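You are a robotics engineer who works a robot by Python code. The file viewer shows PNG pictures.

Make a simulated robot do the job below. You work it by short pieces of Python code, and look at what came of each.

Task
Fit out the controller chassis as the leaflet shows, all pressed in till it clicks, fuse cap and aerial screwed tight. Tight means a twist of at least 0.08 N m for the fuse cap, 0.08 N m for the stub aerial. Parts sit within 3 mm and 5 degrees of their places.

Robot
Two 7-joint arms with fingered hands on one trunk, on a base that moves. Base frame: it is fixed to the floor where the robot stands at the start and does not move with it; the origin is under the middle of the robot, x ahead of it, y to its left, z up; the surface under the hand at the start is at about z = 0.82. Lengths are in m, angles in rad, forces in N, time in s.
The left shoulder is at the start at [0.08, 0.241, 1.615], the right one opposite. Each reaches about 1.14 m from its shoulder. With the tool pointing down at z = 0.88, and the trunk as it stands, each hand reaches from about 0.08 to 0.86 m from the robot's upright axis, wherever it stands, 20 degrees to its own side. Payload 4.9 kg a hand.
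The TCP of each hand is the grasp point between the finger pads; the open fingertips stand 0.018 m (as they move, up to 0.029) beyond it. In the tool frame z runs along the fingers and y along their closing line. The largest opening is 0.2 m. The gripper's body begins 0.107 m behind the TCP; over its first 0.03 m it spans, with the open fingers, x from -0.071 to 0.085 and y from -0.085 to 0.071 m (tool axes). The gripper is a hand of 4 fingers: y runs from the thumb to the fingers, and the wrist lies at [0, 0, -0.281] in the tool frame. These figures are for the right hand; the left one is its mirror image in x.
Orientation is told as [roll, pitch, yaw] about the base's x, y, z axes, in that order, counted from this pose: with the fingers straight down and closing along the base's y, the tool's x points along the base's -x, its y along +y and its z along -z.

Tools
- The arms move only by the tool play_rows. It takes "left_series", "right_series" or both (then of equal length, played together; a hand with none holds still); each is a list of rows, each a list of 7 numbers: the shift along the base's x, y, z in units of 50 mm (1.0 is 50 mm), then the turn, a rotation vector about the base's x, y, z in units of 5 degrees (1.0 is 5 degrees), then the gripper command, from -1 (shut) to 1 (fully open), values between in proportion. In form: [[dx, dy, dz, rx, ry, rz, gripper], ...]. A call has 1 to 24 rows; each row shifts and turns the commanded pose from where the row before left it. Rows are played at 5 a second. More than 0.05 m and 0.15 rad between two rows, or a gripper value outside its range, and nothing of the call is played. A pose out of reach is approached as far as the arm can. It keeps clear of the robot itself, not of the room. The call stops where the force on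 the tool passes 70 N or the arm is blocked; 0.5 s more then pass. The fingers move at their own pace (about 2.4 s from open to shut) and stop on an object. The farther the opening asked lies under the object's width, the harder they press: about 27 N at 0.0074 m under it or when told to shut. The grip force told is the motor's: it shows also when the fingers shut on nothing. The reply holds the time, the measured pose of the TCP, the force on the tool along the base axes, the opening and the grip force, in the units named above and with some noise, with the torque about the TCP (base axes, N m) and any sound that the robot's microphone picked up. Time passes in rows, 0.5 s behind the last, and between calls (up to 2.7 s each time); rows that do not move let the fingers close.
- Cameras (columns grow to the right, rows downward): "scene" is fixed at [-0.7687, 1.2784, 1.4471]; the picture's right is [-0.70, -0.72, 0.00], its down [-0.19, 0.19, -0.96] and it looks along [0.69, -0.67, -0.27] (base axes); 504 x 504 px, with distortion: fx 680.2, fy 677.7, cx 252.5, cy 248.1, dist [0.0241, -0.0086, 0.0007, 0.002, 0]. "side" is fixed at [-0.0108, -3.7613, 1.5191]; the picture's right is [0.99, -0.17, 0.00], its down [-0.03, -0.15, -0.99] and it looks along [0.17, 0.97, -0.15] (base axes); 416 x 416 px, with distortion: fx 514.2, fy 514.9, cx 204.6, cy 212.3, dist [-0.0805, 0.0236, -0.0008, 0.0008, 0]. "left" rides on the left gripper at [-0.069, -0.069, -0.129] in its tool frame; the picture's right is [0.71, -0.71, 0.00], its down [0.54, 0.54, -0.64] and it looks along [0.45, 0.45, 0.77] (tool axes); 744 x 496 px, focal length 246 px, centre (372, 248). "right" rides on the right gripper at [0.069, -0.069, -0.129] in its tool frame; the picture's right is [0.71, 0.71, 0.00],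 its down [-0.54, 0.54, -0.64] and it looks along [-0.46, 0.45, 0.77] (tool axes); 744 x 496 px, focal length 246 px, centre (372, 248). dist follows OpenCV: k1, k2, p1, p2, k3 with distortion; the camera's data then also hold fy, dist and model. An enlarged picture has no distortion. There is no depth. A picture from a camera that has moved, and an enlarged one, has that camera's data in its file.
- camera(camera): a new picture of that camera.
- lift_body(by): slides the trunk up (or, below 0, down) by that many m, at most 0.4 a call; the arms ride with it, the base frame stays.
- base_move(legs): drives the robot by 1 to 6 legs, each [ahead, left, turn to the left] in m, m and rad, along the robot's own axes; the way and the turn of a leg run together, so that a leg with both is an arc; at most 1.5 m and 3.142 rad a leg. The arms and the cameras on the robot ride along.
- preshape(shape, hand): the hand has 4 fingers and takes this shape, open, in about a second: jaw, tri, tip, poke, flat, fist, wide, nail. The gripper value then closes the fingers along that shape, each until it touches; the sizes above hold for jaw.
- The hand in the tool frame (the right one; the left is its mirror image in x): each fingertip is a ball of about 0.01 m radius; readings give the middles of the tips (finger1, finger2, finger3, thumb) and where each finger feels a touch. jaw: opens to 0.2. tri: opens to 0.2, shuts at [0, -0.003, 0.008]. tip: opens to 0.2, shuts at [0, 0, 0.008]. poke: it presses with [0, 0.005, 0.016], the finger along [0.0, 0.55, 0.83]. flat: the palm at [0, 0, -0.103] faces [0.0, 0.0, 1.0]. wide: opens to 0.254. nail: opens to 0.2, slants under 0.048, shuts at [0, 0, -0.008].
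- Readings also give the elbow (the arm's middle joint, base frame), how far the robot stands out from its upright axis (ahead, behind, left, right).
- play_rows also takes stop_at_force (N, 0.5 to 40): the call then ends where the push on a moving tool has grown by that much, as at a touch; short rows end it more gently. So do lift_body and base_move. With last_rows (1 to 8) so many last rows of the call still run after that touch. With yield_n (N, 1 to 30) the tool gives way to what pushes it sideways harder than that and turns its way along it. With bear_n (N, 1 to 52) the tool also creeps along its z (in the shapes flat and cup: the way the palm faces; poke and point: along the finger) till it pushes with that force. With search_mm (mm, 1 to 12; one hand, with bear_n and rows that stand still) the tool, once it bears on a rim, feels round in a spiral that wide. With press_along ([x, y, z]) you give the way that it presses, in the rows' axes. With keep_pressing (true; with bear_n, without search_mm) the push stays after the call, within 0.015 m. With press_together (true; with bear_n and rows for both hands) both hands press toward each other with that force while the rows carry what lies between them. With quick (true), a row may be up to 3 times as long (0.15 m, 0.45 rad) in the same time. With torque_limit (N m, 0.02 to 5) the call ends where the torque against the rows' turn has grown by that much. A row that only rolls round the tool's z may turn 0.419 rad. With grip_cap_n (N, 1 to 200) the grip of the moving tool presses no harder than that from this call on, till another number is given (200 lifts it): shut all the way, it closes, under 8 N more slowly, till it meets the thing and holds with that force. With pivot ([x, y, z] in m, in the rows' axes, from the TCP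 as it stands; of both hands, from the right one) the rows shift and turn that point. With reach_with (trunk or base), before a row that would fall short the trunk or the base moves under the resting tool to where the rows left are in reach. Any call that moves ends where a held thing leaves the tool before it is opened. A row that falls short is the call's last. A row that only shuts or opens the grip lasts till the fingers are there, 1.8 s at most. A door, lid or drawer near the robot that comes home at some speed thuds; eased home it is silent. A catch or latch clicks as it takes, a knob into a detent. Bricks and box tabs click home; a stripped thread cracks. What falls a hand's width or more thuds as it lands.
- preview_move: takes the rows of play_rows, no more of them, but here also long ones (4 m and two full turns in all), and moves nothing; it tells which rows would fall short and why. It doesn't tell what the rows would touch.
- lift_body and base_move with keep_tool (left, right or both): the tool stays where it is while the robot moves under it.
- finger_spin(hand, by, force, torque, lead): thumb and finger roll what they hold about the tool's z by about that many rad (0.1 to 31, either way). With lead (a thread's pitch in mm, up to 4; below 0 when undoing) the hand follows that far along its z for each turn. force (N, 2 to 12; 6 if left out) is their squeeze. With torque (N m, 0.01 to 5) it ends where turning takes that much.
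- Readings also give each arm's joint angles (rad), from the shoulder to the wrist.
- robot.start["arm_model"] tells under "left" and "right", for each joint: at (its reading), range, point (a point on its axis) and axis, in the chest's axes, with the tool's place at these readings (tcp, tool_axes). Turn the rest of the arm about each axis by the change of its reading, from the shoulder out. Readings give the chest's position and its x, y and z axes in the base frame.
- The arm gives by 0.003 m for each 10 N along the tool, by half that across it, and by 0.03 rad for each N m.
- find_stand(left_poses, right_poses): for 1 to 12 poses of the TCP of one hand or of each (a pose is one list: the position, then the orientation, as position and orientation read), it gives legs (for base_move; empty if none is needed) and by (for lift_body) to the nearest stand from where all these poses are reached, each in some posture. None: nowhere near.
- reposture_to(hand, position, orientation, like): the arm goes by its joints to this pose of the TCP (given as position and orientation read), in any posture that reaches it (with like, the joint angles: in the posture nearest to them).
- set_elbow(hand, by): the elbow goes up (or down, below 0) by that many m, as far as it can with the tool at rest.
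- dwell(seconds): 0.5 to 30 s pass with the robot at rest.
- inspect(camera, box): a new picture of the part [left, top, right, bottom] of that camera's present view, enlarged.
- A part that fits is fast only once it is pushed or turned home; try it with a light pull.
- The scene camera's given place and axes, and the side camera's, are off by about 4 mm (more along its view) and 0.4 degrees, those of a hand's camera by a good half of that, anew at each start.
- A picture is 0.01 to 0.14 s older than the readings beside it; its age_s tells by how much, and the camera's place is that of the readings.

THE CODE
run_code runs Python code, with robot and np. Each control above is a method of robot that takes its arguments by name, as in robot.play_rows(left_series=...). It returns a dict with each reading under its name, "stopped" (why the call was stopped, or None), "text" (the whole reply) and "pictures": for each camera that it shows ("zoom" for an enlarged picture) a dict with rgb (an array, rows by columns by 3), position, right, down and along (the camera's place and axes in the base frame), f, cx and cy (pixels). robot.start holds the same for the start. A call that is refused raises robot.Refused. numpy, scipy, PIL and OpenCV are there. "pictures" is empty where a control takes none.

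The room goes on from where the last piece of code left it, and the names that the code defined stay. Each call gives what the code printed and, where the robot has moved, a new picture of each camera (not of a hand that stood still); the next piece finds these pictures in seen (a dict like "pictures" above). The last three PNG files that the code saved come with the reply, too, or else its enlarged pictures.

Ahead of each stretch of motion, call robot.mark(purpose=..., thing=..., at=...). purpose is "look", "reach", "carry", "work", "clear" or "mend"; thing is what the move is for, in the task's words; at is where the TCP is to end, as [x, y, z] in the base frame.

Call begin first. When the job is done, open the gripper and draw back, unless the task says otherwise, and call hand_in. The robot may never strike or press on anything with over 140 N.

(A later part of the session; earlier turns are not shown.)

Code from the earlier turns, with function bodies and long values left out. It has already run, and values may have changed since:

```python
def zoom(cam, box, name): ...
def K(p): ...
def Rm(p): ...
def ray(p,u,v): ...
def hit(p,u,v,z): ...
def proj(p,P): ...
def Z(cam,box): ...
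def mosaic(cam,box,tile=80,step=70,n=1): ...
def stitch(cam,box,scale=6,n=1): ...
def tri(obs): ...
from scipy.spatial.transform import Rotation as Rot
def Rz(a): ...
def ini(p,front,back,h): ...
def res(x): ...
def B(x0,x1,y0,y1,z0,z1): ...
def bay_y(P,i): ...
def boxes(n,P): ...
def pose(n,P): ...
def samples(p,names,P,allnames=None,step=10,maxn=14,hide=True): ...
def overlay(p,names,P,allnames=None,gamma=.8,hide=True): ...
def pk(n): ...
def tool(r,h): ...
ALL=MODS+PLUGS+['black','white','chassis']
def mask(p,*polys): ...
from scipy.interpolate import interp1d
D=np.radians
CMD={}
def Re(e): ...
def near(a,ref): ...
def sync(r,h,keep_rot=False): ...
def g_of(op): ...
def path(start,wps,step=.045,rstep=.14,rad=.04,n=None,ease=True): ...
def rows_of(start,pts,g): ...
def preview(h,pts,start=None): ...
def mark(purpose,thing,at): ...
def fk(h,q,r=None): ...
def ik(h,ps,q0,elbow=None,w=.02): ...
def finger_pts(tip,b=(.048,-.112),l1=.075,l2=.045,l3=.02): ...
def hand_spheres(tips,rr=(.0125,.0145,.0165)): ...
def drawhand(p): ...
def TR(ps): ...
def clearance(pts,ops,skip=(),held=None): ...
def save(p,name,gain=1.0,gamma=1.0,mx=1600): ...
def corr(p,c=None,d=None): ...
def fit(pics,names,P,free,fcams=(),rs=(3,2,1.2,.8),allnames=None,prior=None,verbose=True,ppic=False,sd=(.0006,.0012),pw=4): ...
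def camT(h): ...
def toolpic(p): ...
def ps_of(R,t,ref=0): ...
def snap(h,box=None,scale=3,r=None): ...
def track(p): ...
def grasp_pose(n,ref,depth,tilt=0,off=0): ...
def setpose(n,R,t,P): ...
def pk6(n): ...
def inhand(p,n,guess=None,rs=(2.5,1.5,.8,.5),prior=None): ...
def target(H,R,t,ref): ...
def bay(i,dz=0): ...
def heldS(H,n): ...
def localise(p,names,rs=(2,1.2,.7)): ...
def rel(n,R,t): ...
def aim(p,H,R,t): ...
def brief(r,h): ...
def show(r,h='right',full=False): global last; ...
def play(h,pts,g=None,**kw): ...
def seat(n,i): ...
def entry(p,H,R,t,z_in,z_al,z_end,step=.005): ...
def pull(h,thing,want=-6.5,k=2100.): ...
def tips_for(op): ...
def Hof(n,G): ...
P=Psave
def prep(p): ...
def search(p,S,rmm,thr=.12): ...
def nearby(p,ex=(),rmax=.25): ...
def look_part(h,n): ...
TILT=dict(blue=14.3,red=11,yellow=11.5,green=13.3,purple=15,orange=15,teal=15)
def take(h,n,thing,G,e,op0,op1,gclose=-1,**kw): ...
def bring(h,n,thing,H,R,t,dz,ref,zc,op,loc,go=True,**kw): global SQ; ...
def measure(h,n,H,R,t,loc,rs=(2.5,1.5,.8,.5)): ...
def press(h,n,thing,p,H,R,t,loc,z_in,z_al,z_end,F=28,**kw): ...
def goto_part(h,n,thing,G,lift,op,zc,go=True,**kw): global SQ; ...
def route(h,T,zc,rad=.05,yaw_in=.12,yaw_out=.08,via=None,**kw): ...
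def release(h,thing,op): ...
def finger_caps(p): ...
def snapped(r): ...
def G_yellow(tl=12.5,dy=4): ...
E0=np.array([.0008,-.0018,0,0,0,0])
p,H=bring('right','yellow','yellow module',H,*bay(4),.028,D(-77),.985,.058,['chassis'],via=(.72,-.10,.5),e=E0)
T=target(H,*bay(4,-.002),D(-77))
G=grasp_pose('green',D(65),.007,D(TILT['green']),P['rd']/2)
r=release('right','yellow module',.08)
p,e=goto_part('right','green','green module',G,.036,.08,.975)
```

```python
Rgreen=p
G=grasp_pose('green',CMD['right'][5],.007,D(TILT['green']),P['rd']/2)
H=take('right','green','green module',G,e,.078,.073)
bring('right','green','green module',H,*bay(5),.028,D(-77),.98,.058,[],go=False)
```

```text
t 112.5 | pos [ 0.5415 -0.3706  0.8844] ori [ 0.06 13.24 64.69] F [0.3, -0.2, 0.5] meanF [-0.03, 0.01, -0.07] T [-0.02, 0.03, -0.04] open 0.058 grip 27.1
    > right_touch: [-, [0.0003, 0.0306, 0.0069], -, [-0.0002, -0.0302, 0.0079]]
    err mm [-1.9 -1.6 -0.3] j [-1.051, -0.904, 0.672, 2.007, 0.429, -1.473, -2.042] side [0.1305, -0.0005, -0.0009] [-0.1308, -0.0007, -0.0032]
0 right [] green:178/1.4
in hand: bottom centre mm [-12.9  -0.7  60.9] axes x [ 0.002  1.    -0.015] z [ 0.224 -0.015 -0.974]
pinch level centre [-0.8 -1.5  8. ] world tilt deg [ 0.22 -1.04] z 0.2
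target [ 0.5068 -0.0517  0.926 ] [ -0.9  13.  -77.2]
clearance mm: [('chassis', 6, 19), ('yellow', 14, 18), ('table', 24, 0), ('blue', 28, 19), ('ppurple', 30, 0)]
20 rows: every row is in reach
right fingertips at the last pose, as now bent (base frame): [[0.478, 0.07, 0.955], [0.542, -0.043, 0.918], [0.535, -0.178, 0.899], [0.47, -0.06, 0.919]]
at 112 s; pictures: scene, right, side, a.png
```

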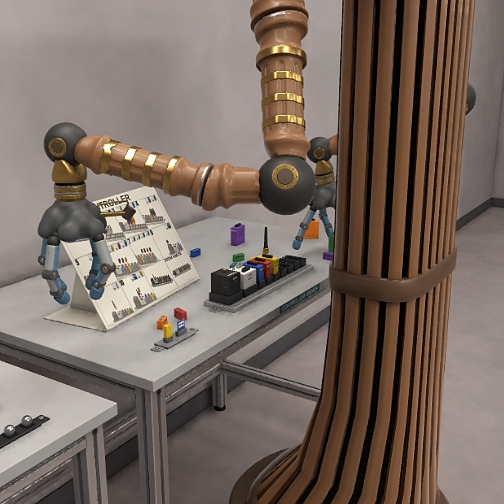

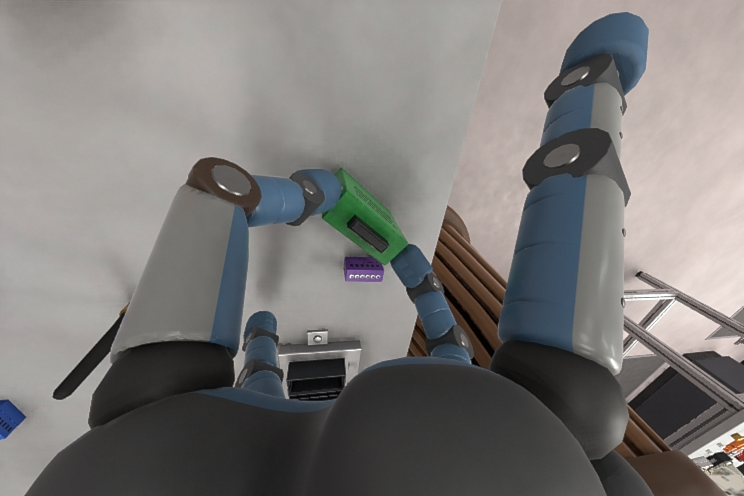

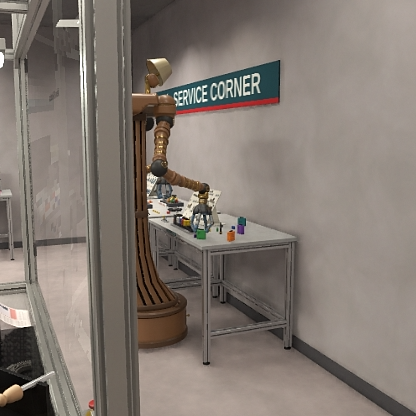

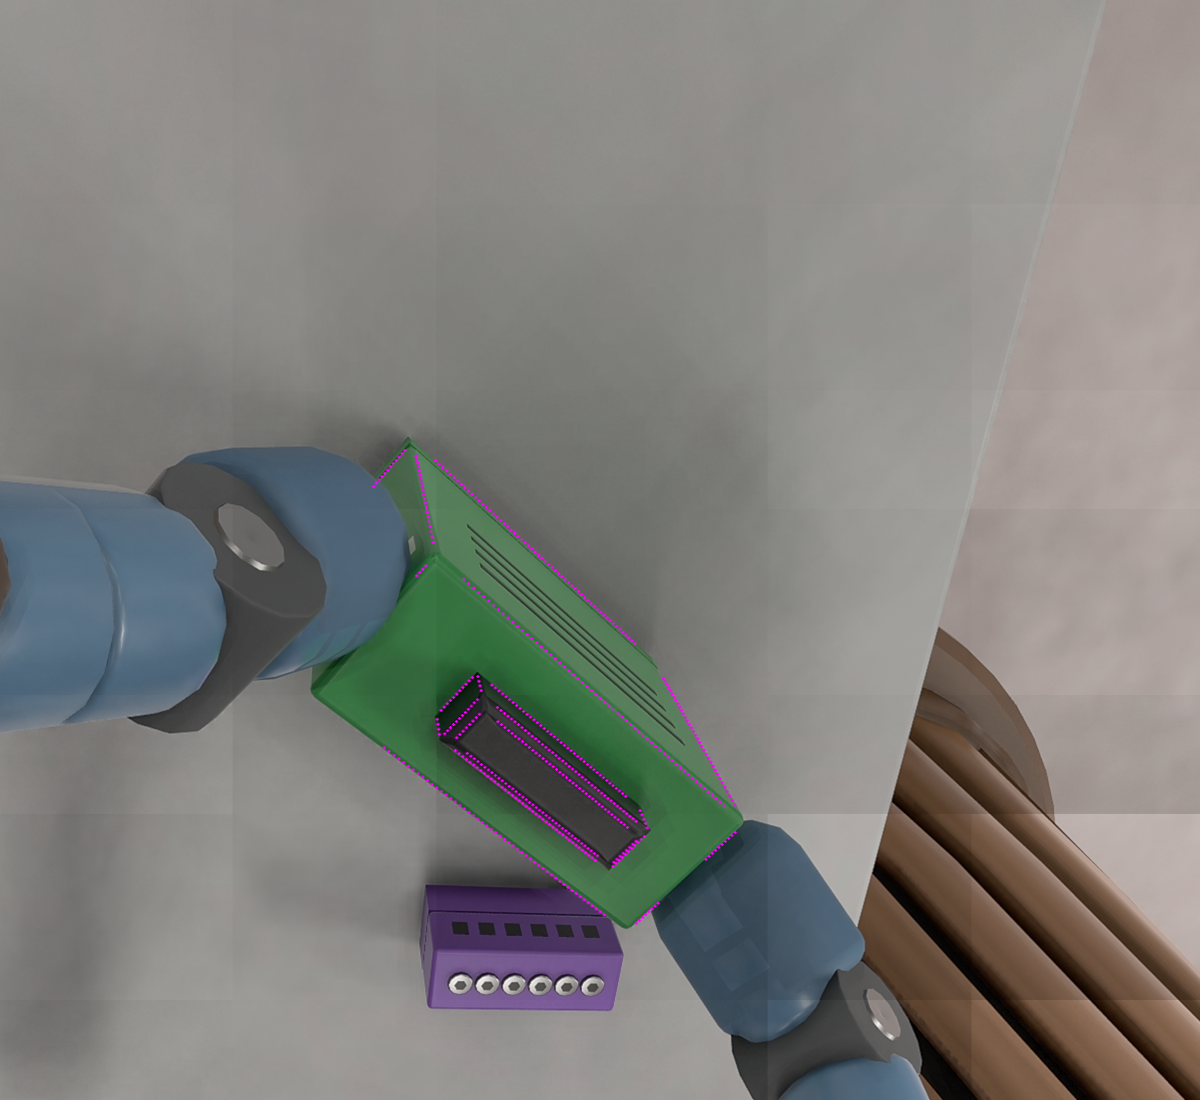

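```python
def unlean(H):
    R,t=H;a=np.arctan2(R[1,2],np.hypot(R[0,2],R[2,2]));piv=t+R[:,2]*.055
    ax=R[:,1];best=None
    for s in(1,-1):
        Q=Rot.from_rotvec(ax*a*s).as_matrix();R2=Q@R
        if best is None or abs(R2[1,2])<abs(best[0][1,2]): best=(R2,piv+Q@(t-piv))
    return best
def measure(h,n,H,R,t,loc,rs=(2.5,1.5,.8,.5)):
    p=snap(h,[150,0,600,340],4)
    Rt,tt=toolpic(p);setpose(n,Rt@H[0],tt+Rt@H[1],P)
    localise(p,loc);track(p)
    H=inhand(p,n,H,rs=rs,prior={n+'.p':.001,n+'.z':.001});rel(n,R,t)
    save(overlay(p,loc+[n],P,ALL,gamma=.7),'a.png',mx=1400)
    return p,H
H=unlean(H);print(H[1])
p,H=bring('right','green','green module',H,*bay(5),.028,D(-77),.98,.058,['chassis'],e=E0)
```

```text
[-0.0129 -0.0015  0.0609]
target [ 0.5067 -0.0517  0.926 ] [ -0.   12.9 -77. ]
clearance mm: [('chassis', 6, 19), ('yellow', 12, 18), ('table', 24, 0), ('blue', 28, 19), ('ppurple', 30, 0)]
t 117.0 | pos [ 0.5048 -0.0512  0.9257] ori [ -0.17  12.89 -76.6 ] F [-0.2, -1.3, -1.6] meanF None T [0.04, 0.0, 0.0] open 0.058 grip 27.1
    > right_touch: [-, [0.0002, 0.0303, 0.0072], -, [-0.0001, -0.032, 0.0068]]
    err mm [-1.1 -1.3 -0.3] j [-0.253, -0.55, 0.028, 2.189, 0.234, -1.592, 0.225] side [0.1245, 0.0004, 0.0031] [-0.1164, 0.0001, 0.006]
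0 right [ 0.5 -0.2 -0.4 -0.3  0.1 -1.4] chassis:319/0.4
tracking error by picture mm [-0.  -1.  -0.1] deg [-0.12 -0.2   0.4 ]
0 right [ 0.5 -0.2 -0.4 -0.3  0.1 -1.4] green:165/0.7
in hand: bottom centre mm [-12.7  -2.   60.3] axes x [0.001 1.    0.   ] z [ 0.225  0.    -0.974]
green offset in seat frame mm [-1.2  0.8 28.6] deg [-0.27  0.13  0.61]
at 117 s; pictures: scene, right, side, a.png
```

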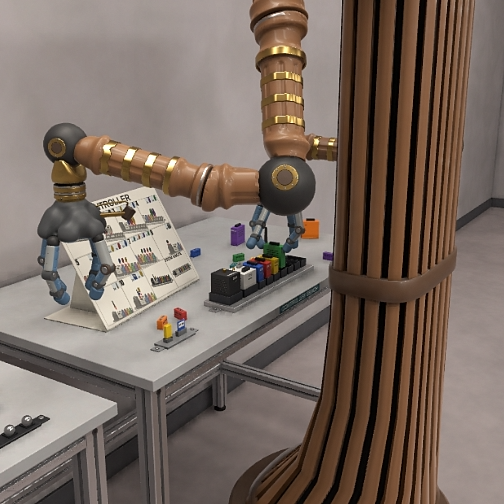

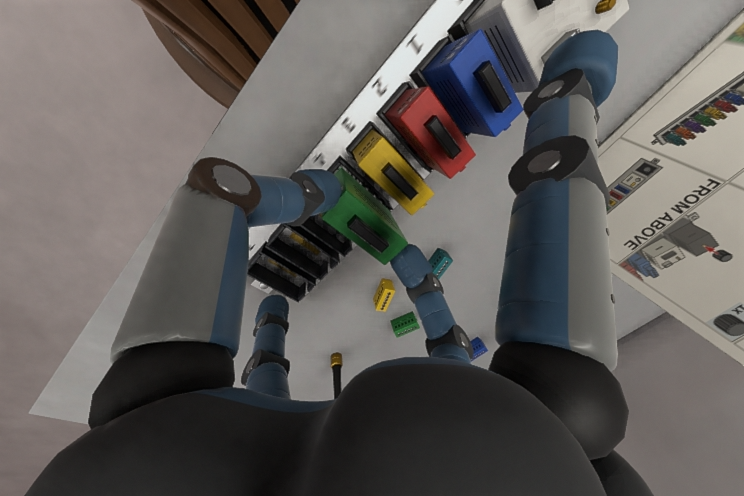

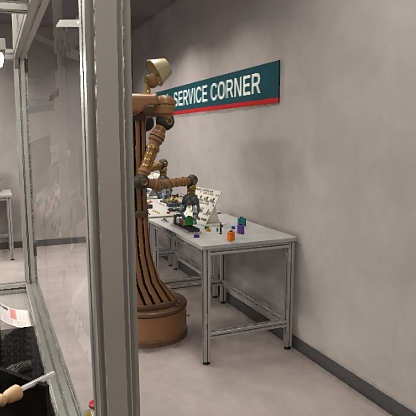

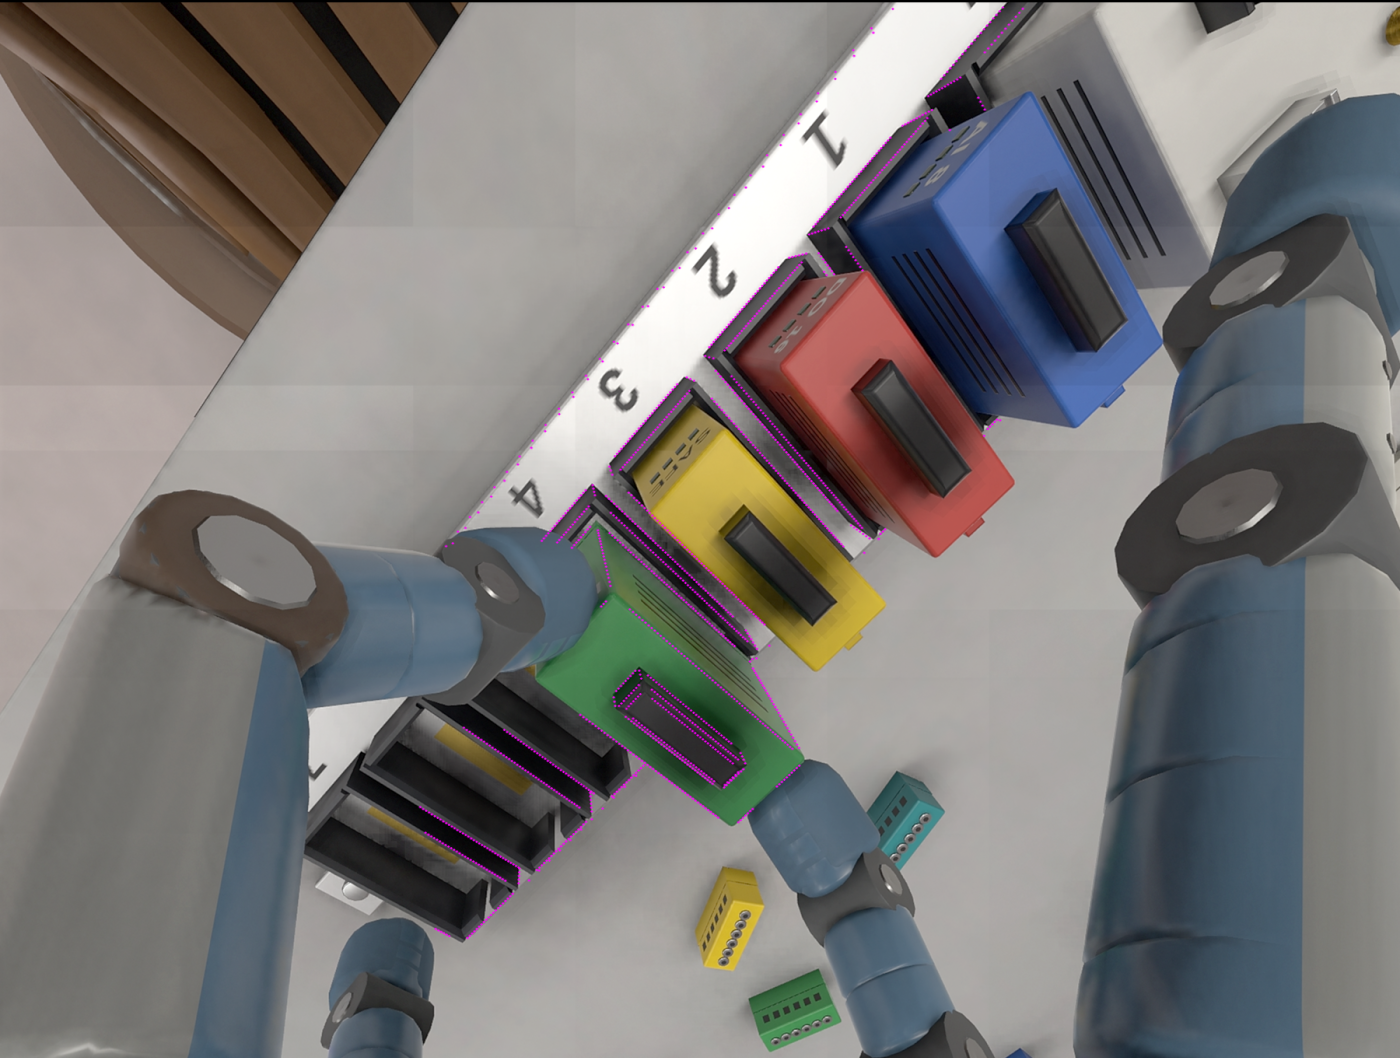

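```python
Hov_green=p
r=press('right','green','green module',p,H,*bay(5),[],.0235,.012,-.007)
assert snapped(r)
r=pull('right','green module',-5.5,k=2300)
seat('green',5)
G=grasp_pose('purple',D(-161),.008,D(TILT['purple']),P['rd']/2)
goto_part('right','purple','purple module',G,.036,.08,.985,go=False)
```

```text
t 118.9 | pos [ 0.5058 -0.0515  0.8952] ori [  0.23  13.12 -77.29] F [-1.4, -1.1, 14.9] meanF None T [0.01, 0.18, -0.01] open 0.0591 grip 27.5
    > right_touch: [-, [0.0011, 0.0309, 0.0072], -, [0.0001, -0.0304, 0.0068]]
    > heard: snap
    err mm [-1.4 -0.7  4.8] j [-0.244, -0.548, 0.028, 2.115, 0.239, -1.515, 0.211] side [0.1245, 0.0004, 0.0031] [-0.1164, 0.0001, 0.006]
t 119.9 | pos [ 0.5056 -0.0514  0.8975] ori [  0.34  13.01 -77.29] F [-1.3, 1.8, -6.7] meanF [-0.07, 0.21, -4.63] T [0.03, -0.01, 0.05] open 0.0585 grip 27.5
    > right_touch: [-, [0.0005, 0.0314, 0.0071], -, [0.0, -0.0314, 0.0069]]
    err mm [-1.6 -0.6 -1.8] j [-0.246, -0.55, 0.026, 2.122, 0.236, -1.517, 0.213] side [0.1245, 0.0004, 0.0031] [-0.1164, 0.0001, 0.006]
clearance mm: [('green', 13, 0), ('purple', 22, 12), ('yellow', 22, 0), ('chassis', 35, 0), ('aerial', 35, 12)]
13 rows: every row is in reach
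right fingertips at the last pose, as now bent (base frame): [[0.963, -0.198, 0.947], [0.864, -0.271, 0.912], [0.745, -0.274, 0.883], [0.839, -0.202, 0.912]]
at 120 s; pictures: scene, right, side
```

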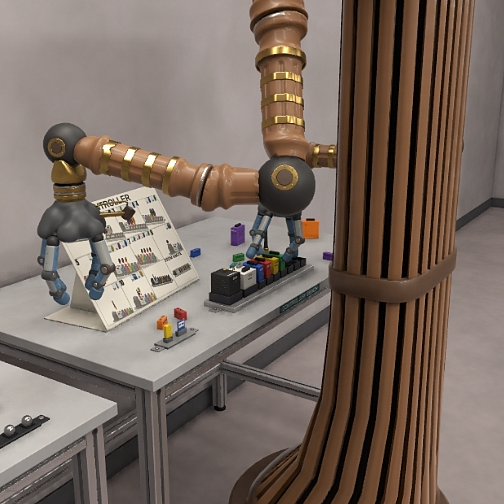

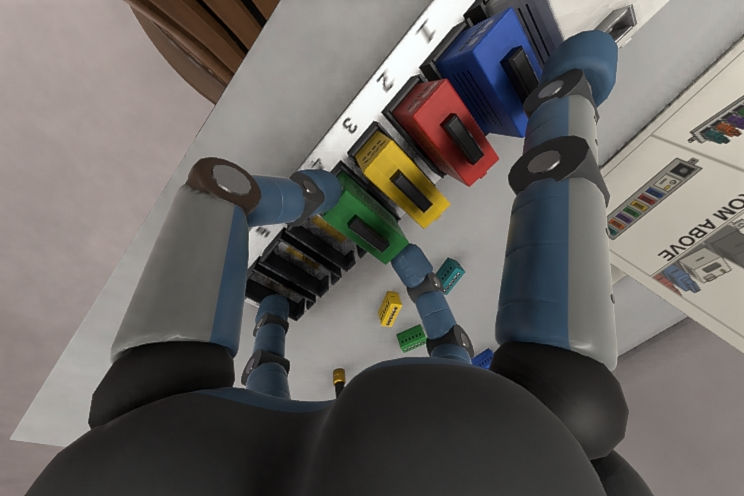

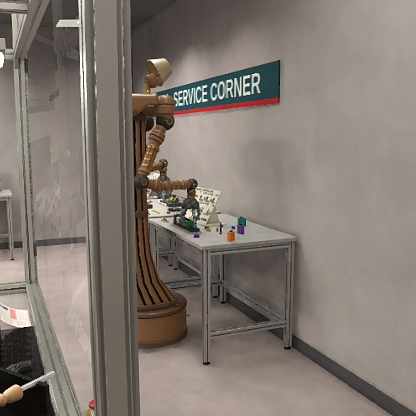

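```python
_clear=clearance
def clearance(pts,ops,skip=(),held=None):
    pts=np.array(pts)
    if len(pts)>1 and not hasattr(ops,'__len__'):
        pts=interp1d(np.arange(len(pts)),pts,axis=0)(np.arange(0,len(pts)-.99,.25).clip(0,len(pts)-1))
    return _clear(pts,ops,skip,held)
goto_part('right','purple','purple module',G,.036,.08,.985,go=False)
r=release('right','green module',.08)
p,e=goto_part('right','purple','purple module',G,.036,.08,.985)
```

```text
clearance mm: [('green', 13, 0), ('purple', 22, 48), ('yellow', 22, 0), ('chassis', 35, 0), ('aerial', 35, 48)]
13 rows: every row is in reach
right fingertips at the last pose, as now bent (base frame): [[0.963, -0.198, 0.947], [0.864, -0.271, 0.912], [0.745, -0.274, 0.883], [0.839, -0.202, 0.912]]
t 122.5 | pos [ 0.5057 -0.0522  0.8978] ori [  0.34  13.01 -77.29] F [-0.7, 0.2, -0.1] meanF None T [-0.01, -0.03, -0.02] open 0.0805 grip 0.1
    err mm [-1.5 -1.4 -0.9] j [-0.244, -0.55, 0.026, 2.122, 0.236, -1.518, 0.213] side [0.1449, 0.0, -0.0119] [-0.1449, -0.0003, -0.0128]
clearance mm: [('green', 13, 0), ('yellow', 21, 0), ('purple', 22, 48), ('chassis', 34, 0), ('aerial', 35, 48)]
t 125.6 | pos [ 0.8491 -0.2363  0.9195] ori [   0.06   14.73 -160.71] F [-0.2, 0.0, 0.6] meanF None T [-0.03, -0.01, -0.01] open 0.0806 grip 0.0
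    err mm [-1.  -0.3  0.3] j [0.131, 0.016, 0.223, 1.71, 0.115, -1.494, 1.101] side [0.146, -0.0002, -0.0133] [-0.1453, -0.0003, -0.0138]
0 right [ 1.1  1.1 -0.4  0.6  1.  -0.5] purple:131/0.7 pgreen:78/0.9 chassis:79/0.2
tracking error by picture mm [ 0.3 -1.7  0.9] deg [ 0.08 -0.2   0.19]
0 right [ 1.1  1.1 -0.4  0.6  1.  -0.5] purple:131/0.7
part moved by [-0.0904  0.0758  0.1299]
at 126 s; pictures: scene, right, side, a.png
```

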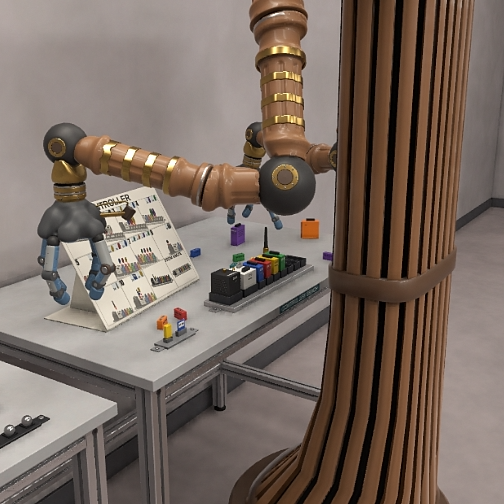

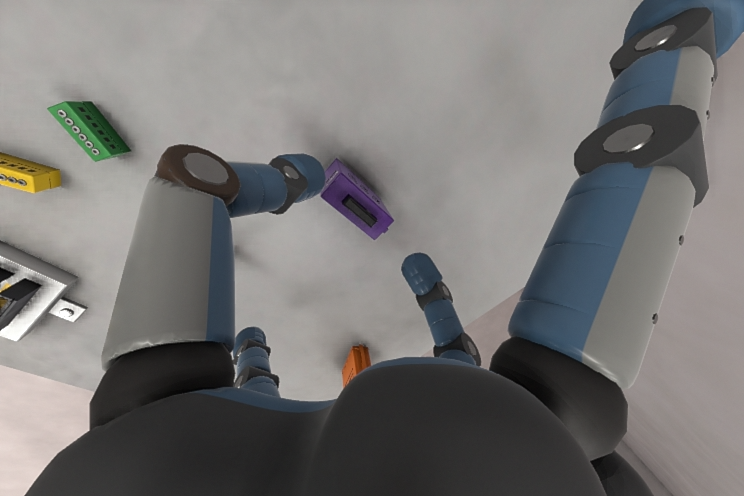

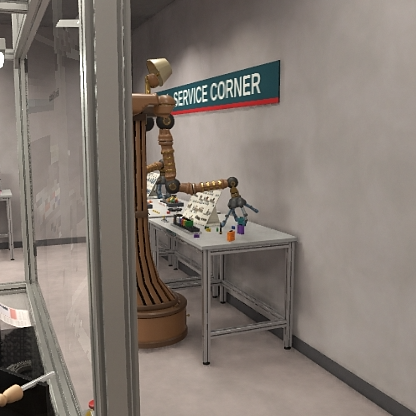

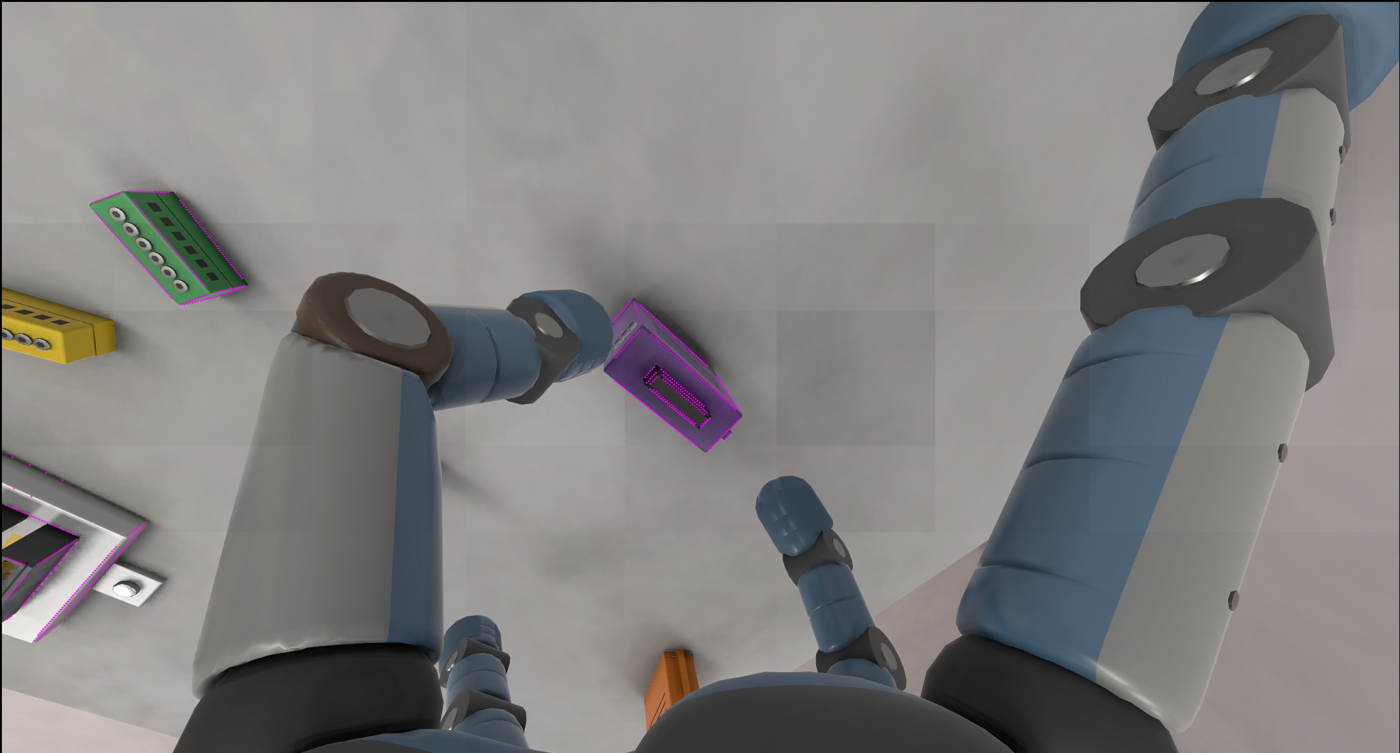

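```python
G=grasp_pose('purple',CMD['right'][5],.0075,D(TILT['purple']),P['rd']/2)
H=take('right','purple','purple module',G,e,.078,.073);H=unlean(H)
bring('right','purple','purple module',H,*bay(6),.028,D(-77),.995,.058,[],go=False)
```

```text
t 127.7 | pos [ 0.8484 -0.2355  0.8825] ori [   0.06   14.67 -160.37] F [0.5, -0.6, -0.4] meanF [-0.01, 0.03, 0.05] T [-0.01, 0.01, 0.0] open 0.0575 grip 26.9
    > right_touch: [-, [-0.0003, 0.0314, 0.0086], -, [-0.0003, -0.0313, 0.0073]]
    err mm [-1.3 -1.2 -0.3] j [0.129, 0.012, 0.222, 1.625, 0.115, -1.405, 1.093] side [0.1363, -0.0006, -0.0046] [-0.1396, -0.0003, -0.0086]
0 right [] purple:173/1.3
in hand: bottom centre mm [-13.2  -1.9  58.8] axes x [-0.005  1.     0.   ] z [ 0.247  0.001 -0.969]
pinch level centre [-0.3 -1.9  8. ] world tilt deg [ 0.45 -0.02] z -0.3
target [ 0.5157 -0.0893  0.924 ] [  0.   14.3 -76.8]
clearance mm: [('chassis', 6, 52), ('green', 14, 48), ('table', 24, 0), ('red', 28, 52), ('aerial', 34, 22)]
14 rows: every row is in reach
right fingertips at the last pose, as now bent (base frame): [[0.485, 0.037, 0.961], [0.55, -0.08, 0.915], [0.547, -0.224, 0.897], [0.479, -0.097, 0.916]]
at 128 s; pictures: scene, right, side, a.png
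```

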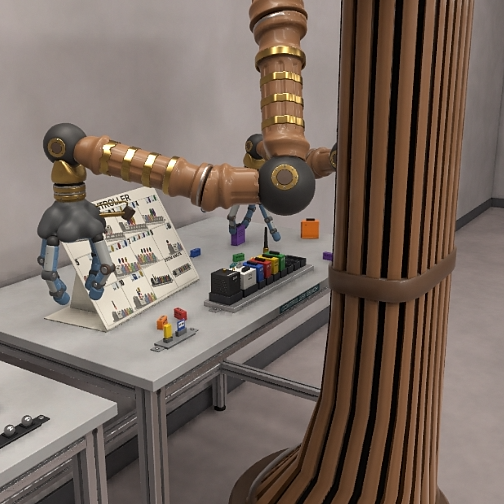

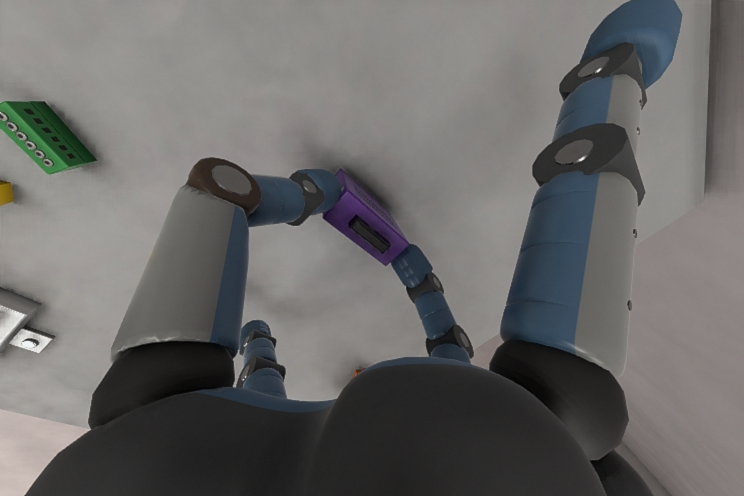

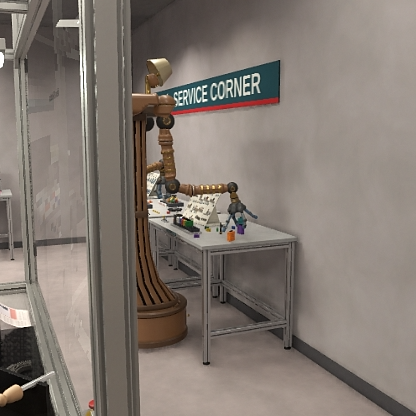

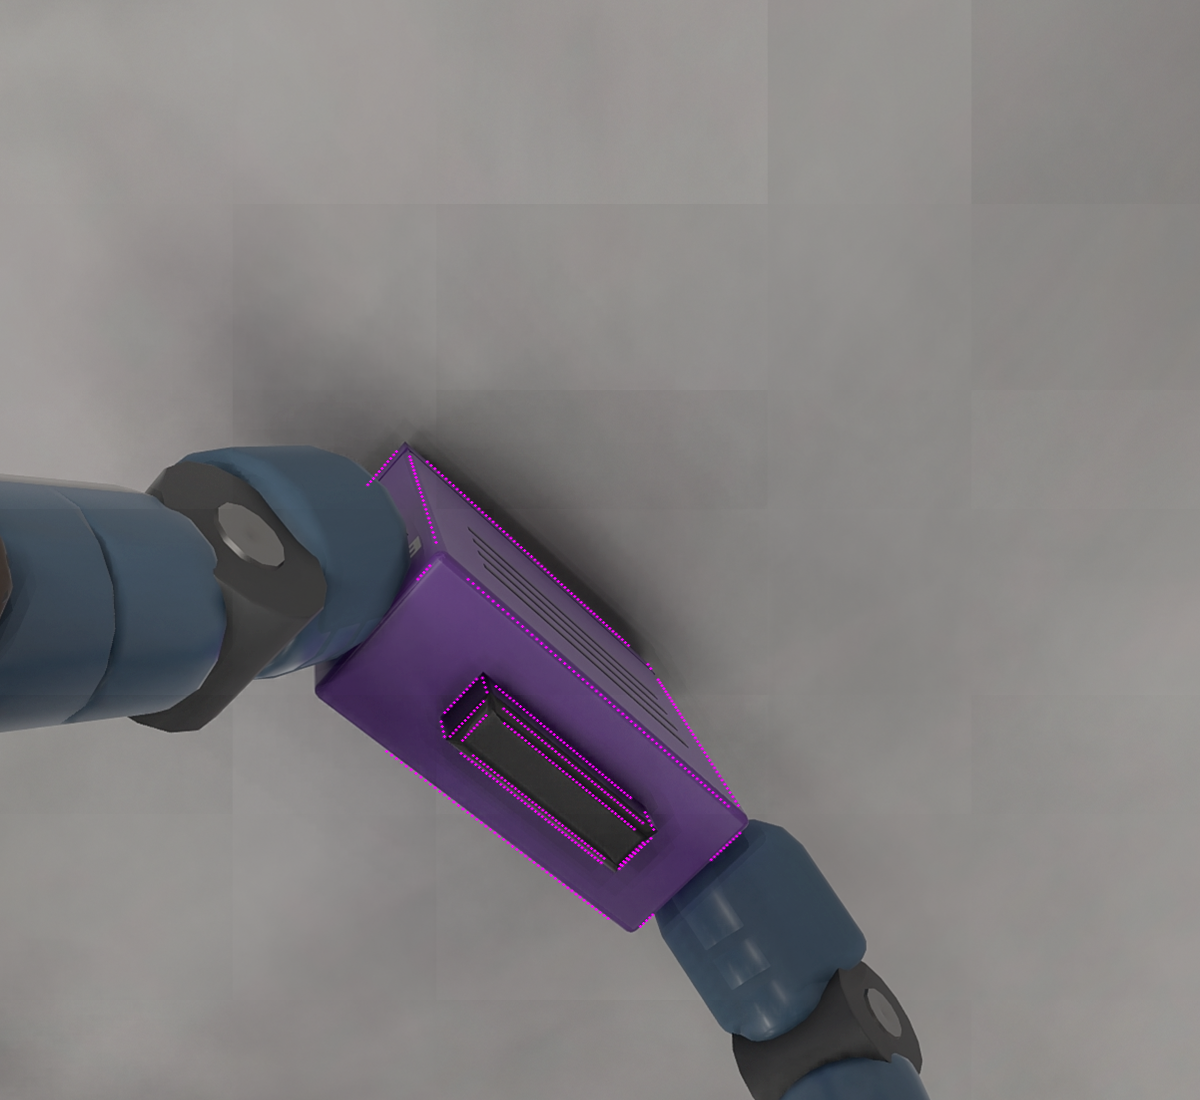

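```python
E0=np.array([.0002,-.0012,0,0,0,0])
p,H=bring('right','purple','purple module',H,*bay(6),.028,D(-77),.99,.058,['chassis'],e=E0)
```

```text
target [ 0.5157 -0.0893  0.924 ] [  0.   14.3 -76.8]
clearance mm: [('chassis', 6, 48), ('green', 12, 44), ('table', 25, 0), ('red', 28, 48), ('aerial', 31, 20)]
t 130.7 | pos [ 0.5131 -0.0896  0.9237] ori [  0.17  14.04 -76.66] F [-0.6, -0.7, -1.4] meanF None T [0.01, -0.02, 0.0] open 0.0574 grip 27.7
    > right_touch: [-, [0.0, 0.0312, 0.0077], -, [0.0, -0.0317, 0.0072]]
    err mm [-2.4 -1.5 -0.3] j [-0.168, -0.567, 0.094, 2.187, 0.297, -1.597, 0.086] side [0.1229, -0.0004, 0.0038] [-0.1239, -0.0004, 0.003]
0 right [-1.  -0.3  0.7  0.5 -0.5 -1.4] chassis:308/0.4
tracking error by picture mm [-0.3 -2.2  0.2] deg [ 0.15 -0.31  0.23]
0 right [-1.  -0.3  0.7  0.5 -0.5 -1.4] purple:168/0.8
in hand: bottom centre mm [-13.1  -2.   58.7] axes x [-0.003  1.    -0.001] z [ 0.25   0.    -0.968]
purple offset in seat frame mm [-0.8 -1.1 28.4] deg [-0.48 -0.14  0.28]
at 131 s; pictures: scene, right, side, a.png
```

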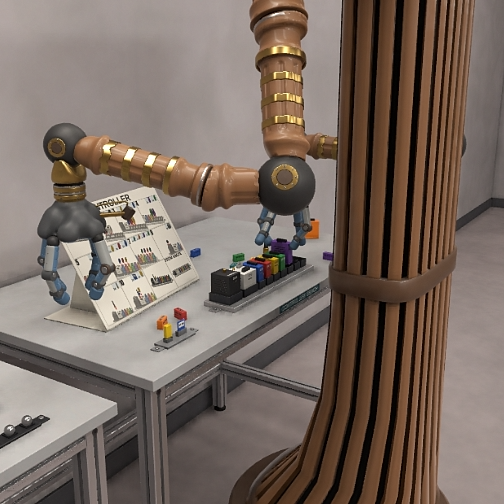

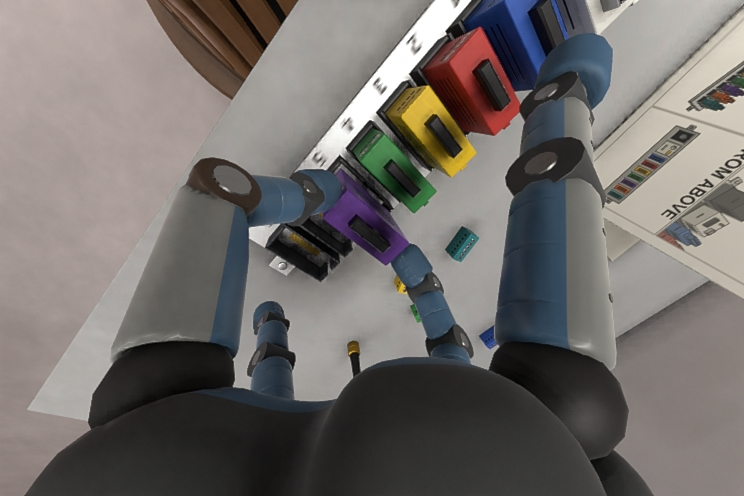

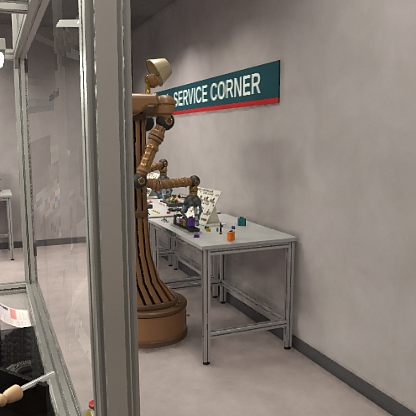

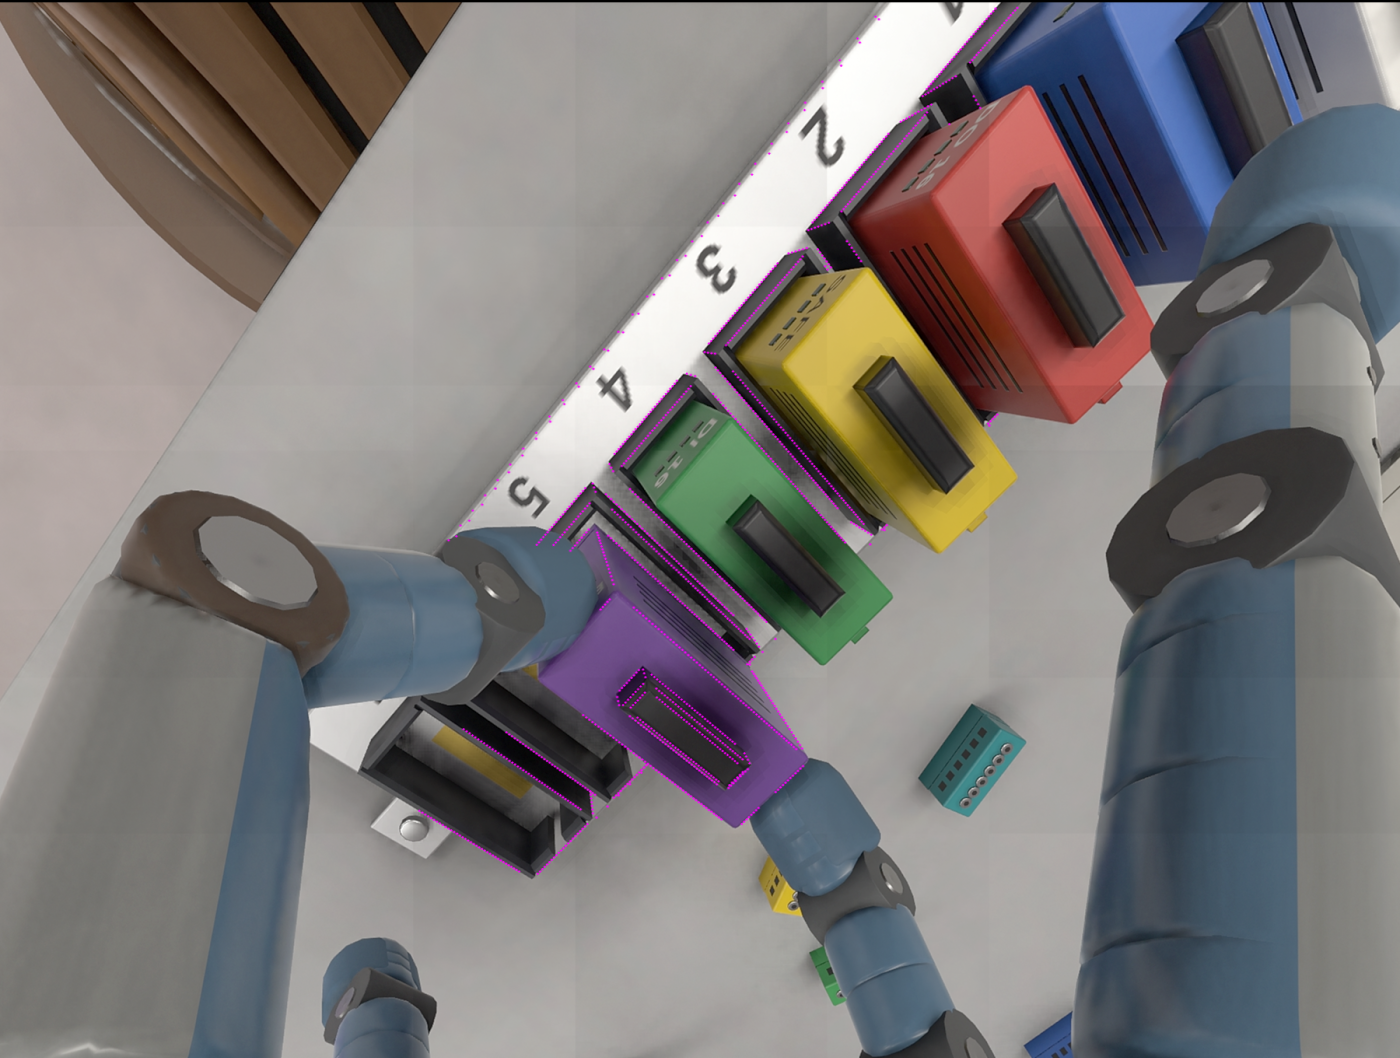

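```python
Hov_purple=p
r=press('right','purple','purple module',p,H,*bay(6),[],.0235,.012,-.007)
assert snapped(r)
r=pull('right','purple module',-5.5,k=2300)
seat('purple',6)
G=grasp_pose('orange',D(-45),.0075,D(TILT['orange']),P['rd']/2)
goto_part('right','orange','orange module',G,.036,.08,.975,go=False)
```

```text
t 132.7 | pos [ 0.515  -0.0879  0.8947] ori [ -0.29  14.5  -76.83] F [-1.5, -1.0, 14.9] meanF None T [-0.05, 0.24, 0.04] open 0.0584 grip 27.0
    > right_touch: [-, [0.0007, 0.0303, 0.0066], -, [-0.0003, -0.0305, 0.007]]
    > heard: snap
    err mm [-1.3 -0.5  6.1] j [-0.166, -0.552, 0.096, 2.105, 0.304, -1.543, 0.066] side [0.1229, -0.0004, 0.0038] [-0.1239, -0.0004, 0.003]
t 133.6 | pos [ 0.5164 -0.0887  0.8958] ori [  0.06  14.38 -76.6 ] F [1.5, -1.3, -4.6] meanF [1.1, -0.96, -4.01] T [-0.02, -0.05, 0.1] open 0.0577 grip 26.4
    > right_touch: [-, [0.0001, 0.0308, 0.0073], -, [0.0003, -0.0307, 0.0068]]
    err mm [ 0.1 -1.3 -1.7] j [-0.168, -0.557, 0.093, 2.114, 0.3, -1.541, 0.066] side [0.1229, -0.0004, 0.0038] [-0.1239, -0.0004, 0.003]
clearance mm: [('purple', 13, 0), ('orange', 22, 48), ('green', 23, 0), ('chassis', 46, 0), ('blue', 55, 0)]
13 rows: every row is in reach
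right fingertips at the last pose, as now bent (base frame): [[0.647, -0.381, 0.947], [0.757, -0.438, 0.912], [0.816, -0.55, 0.884], [0.704, -0.49, 0.912]]
at 134 s; pictures: scene, right, side
```

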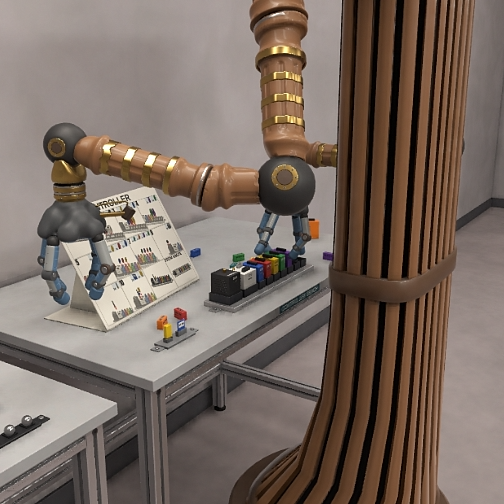

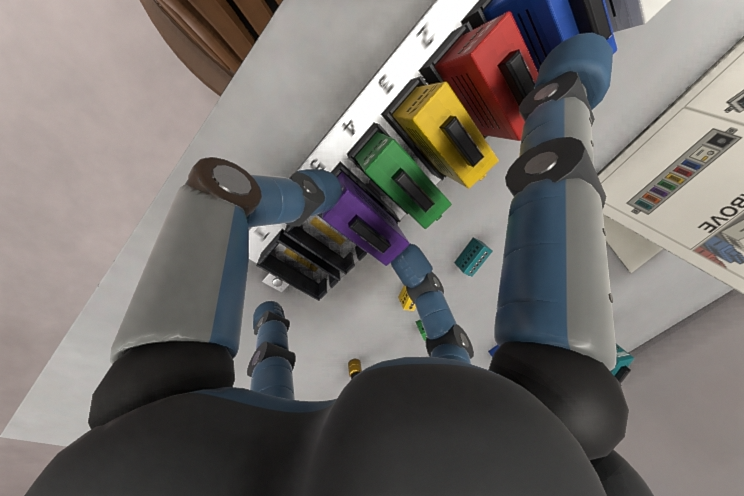

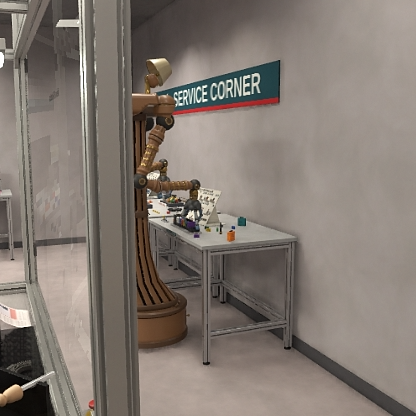

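```python
r=release('right','purple module',.08)
p,e=goto_part('right','orange','orange module',G,.036,.08,.965)
```

```text
t 135.3 | pos [ 0.5136 -0.0886  0.8947] ori [ -0.11  14.44 -76.78] F [-0.7, -0.2, -0.5] meanF None T [-0.02, 0.01, -0.03] open 0.0791 grip 0.2
    err mm [-2.7 -1.2 -2.2] j [-0.166, -0.557, 0.093, 2.114, 0.3, -1.543, 0.068] side [0.1429, -0.0002, -0.0099] [-0.1386, -0.0002, -0.0055]
clearance mm: [('purple', 12, 0), ('orange', 22, 48), ('green', 23, 0), ('chassis', 45, 0), ('aerial', 49, 23)]
t 139.4 | pos [ 0.7312 -0.4667  0.9186] ori [  0.    14.73 -45.15] F [0.2, 0.3, -0.9] meanF None T [-0.01, -0.04, -0.02] open 0.0791 grip 0.0
    err mm [-1.4 -2.5 -1.1] j [-1.405, -0.559, 1.716, 1.445, 0.71, -1.744, -0.908] side [0.1457, 0.0002, -0.0132] [-0.1422, 0.0001, -0.01]
0 right [ 0.1  0.6  0.1 -0.6 -0.1 -0.2] orange:139/0.4
tracking error by picture mm [-0.3 -2.8 -1. ] deg [-0.03 -0.23  0.17]
0 right [ 0.1  0.6  0.1 -0.6 -0.1 -0.2] orange:139/0.5
part moved by [-0.0141 -0.0104  0.0029]
at 139 s; pictures: scene, right, side, a.png
```

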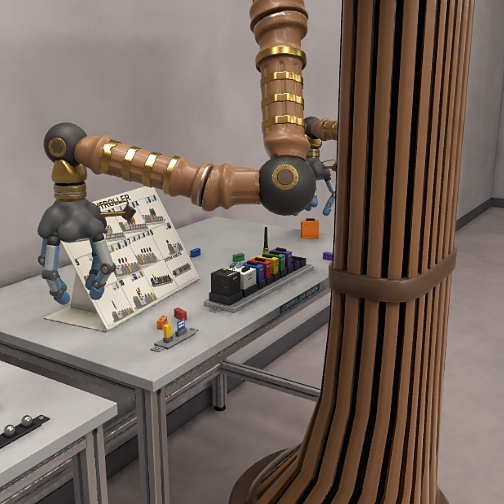

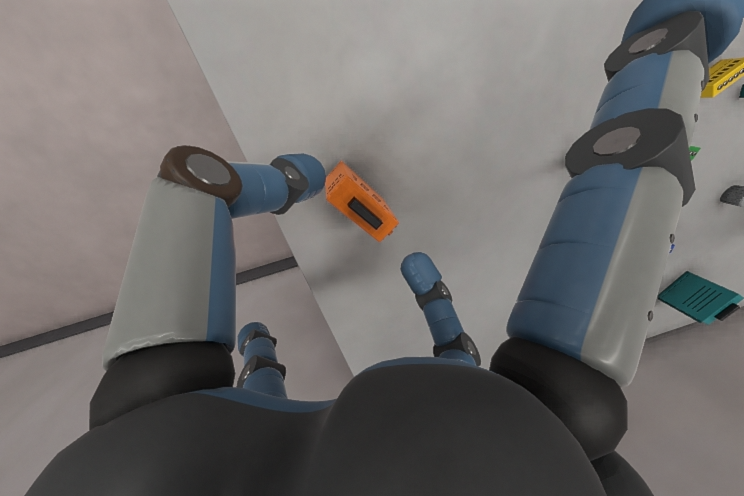

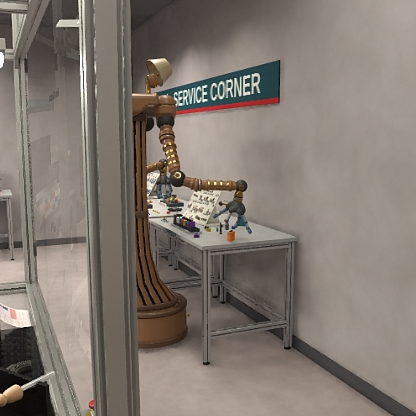

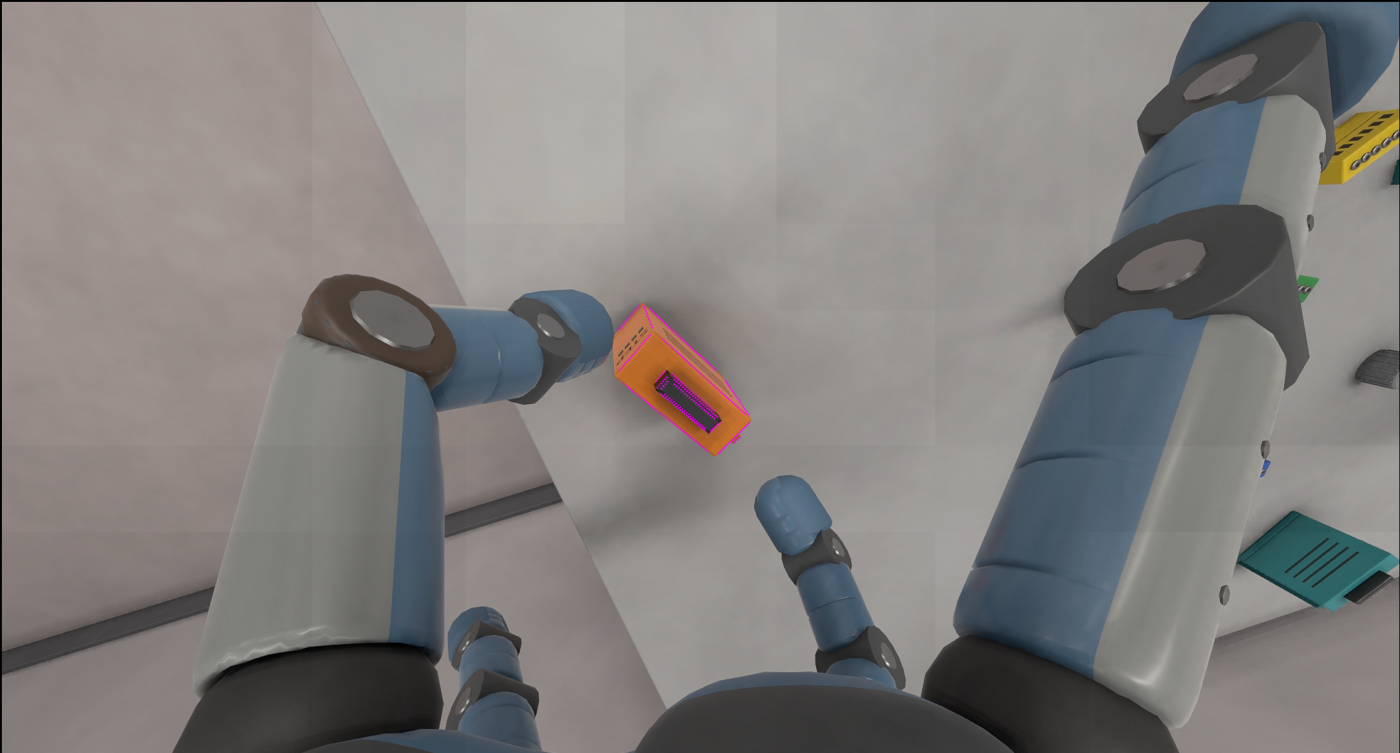

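```python
G=grasp_pose('orange',CMD['right'][5],.0075,D(TILT['orange']),P['rd']/2)
H=take('right','orange','orange module',G,e,.078,.073);H=unlean(H)
bring('right','orange','orange module',H,*bay(7),.028,D(-77),.965,.058,[],go=False)
```

```text
t 142.7 | pos [ 0.7324 -0.4628  0.8842] ori [ -0.11  14.78 -45.15] F [0.0, 0.1, 0.2] meanF [0.06, 0.04, -0.13] T [0.03, 0.02, 0.04] open 0.0588 grip 26.8
    > right_touch: [-, [-0.0001, 0.0308, 0.0076], -, [0.0, -0.0295, 0.0066]]
    err mm [-0.5 -1.5 -0.5] j [-1.436, -0.552, 1.705, 1.36, 0.705, -1.669, -0.925] side [0.1169, 0.0006, 0.0058] [-0.1186, 0.0, 0.0046]
0 right [] orange:174/0.8
in hand: bottom centre mm [-13.6  -1.5  59.3] axes x [-0.002  1.    -0.002] z [ 0.257 -0.001 -0.967]
pinch level centre [ 0.1 -1.5  8. ] world tilt deg [0.05 0.03] z 2.0
target [ 0.524  -0.1268  0.9245] [ -0.   14.9 -76.9]
clearance mm: [('chassis', 6, 44), ('purple', 14, 40), ('table', 26, 0), ('yellow', 30, 44), ('green', 41, 44)]
12 rows: every row is in reach
right fingertips at the last pose, as now bent (base frame): [[0.497, -0.016, 0.948], [0.56, -0.118, 0.917], [0.549, -0.239, 0.889], [0.486, -0.135, 0.917]]
at 143 s; pictures: scene, right, side, a.png
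```

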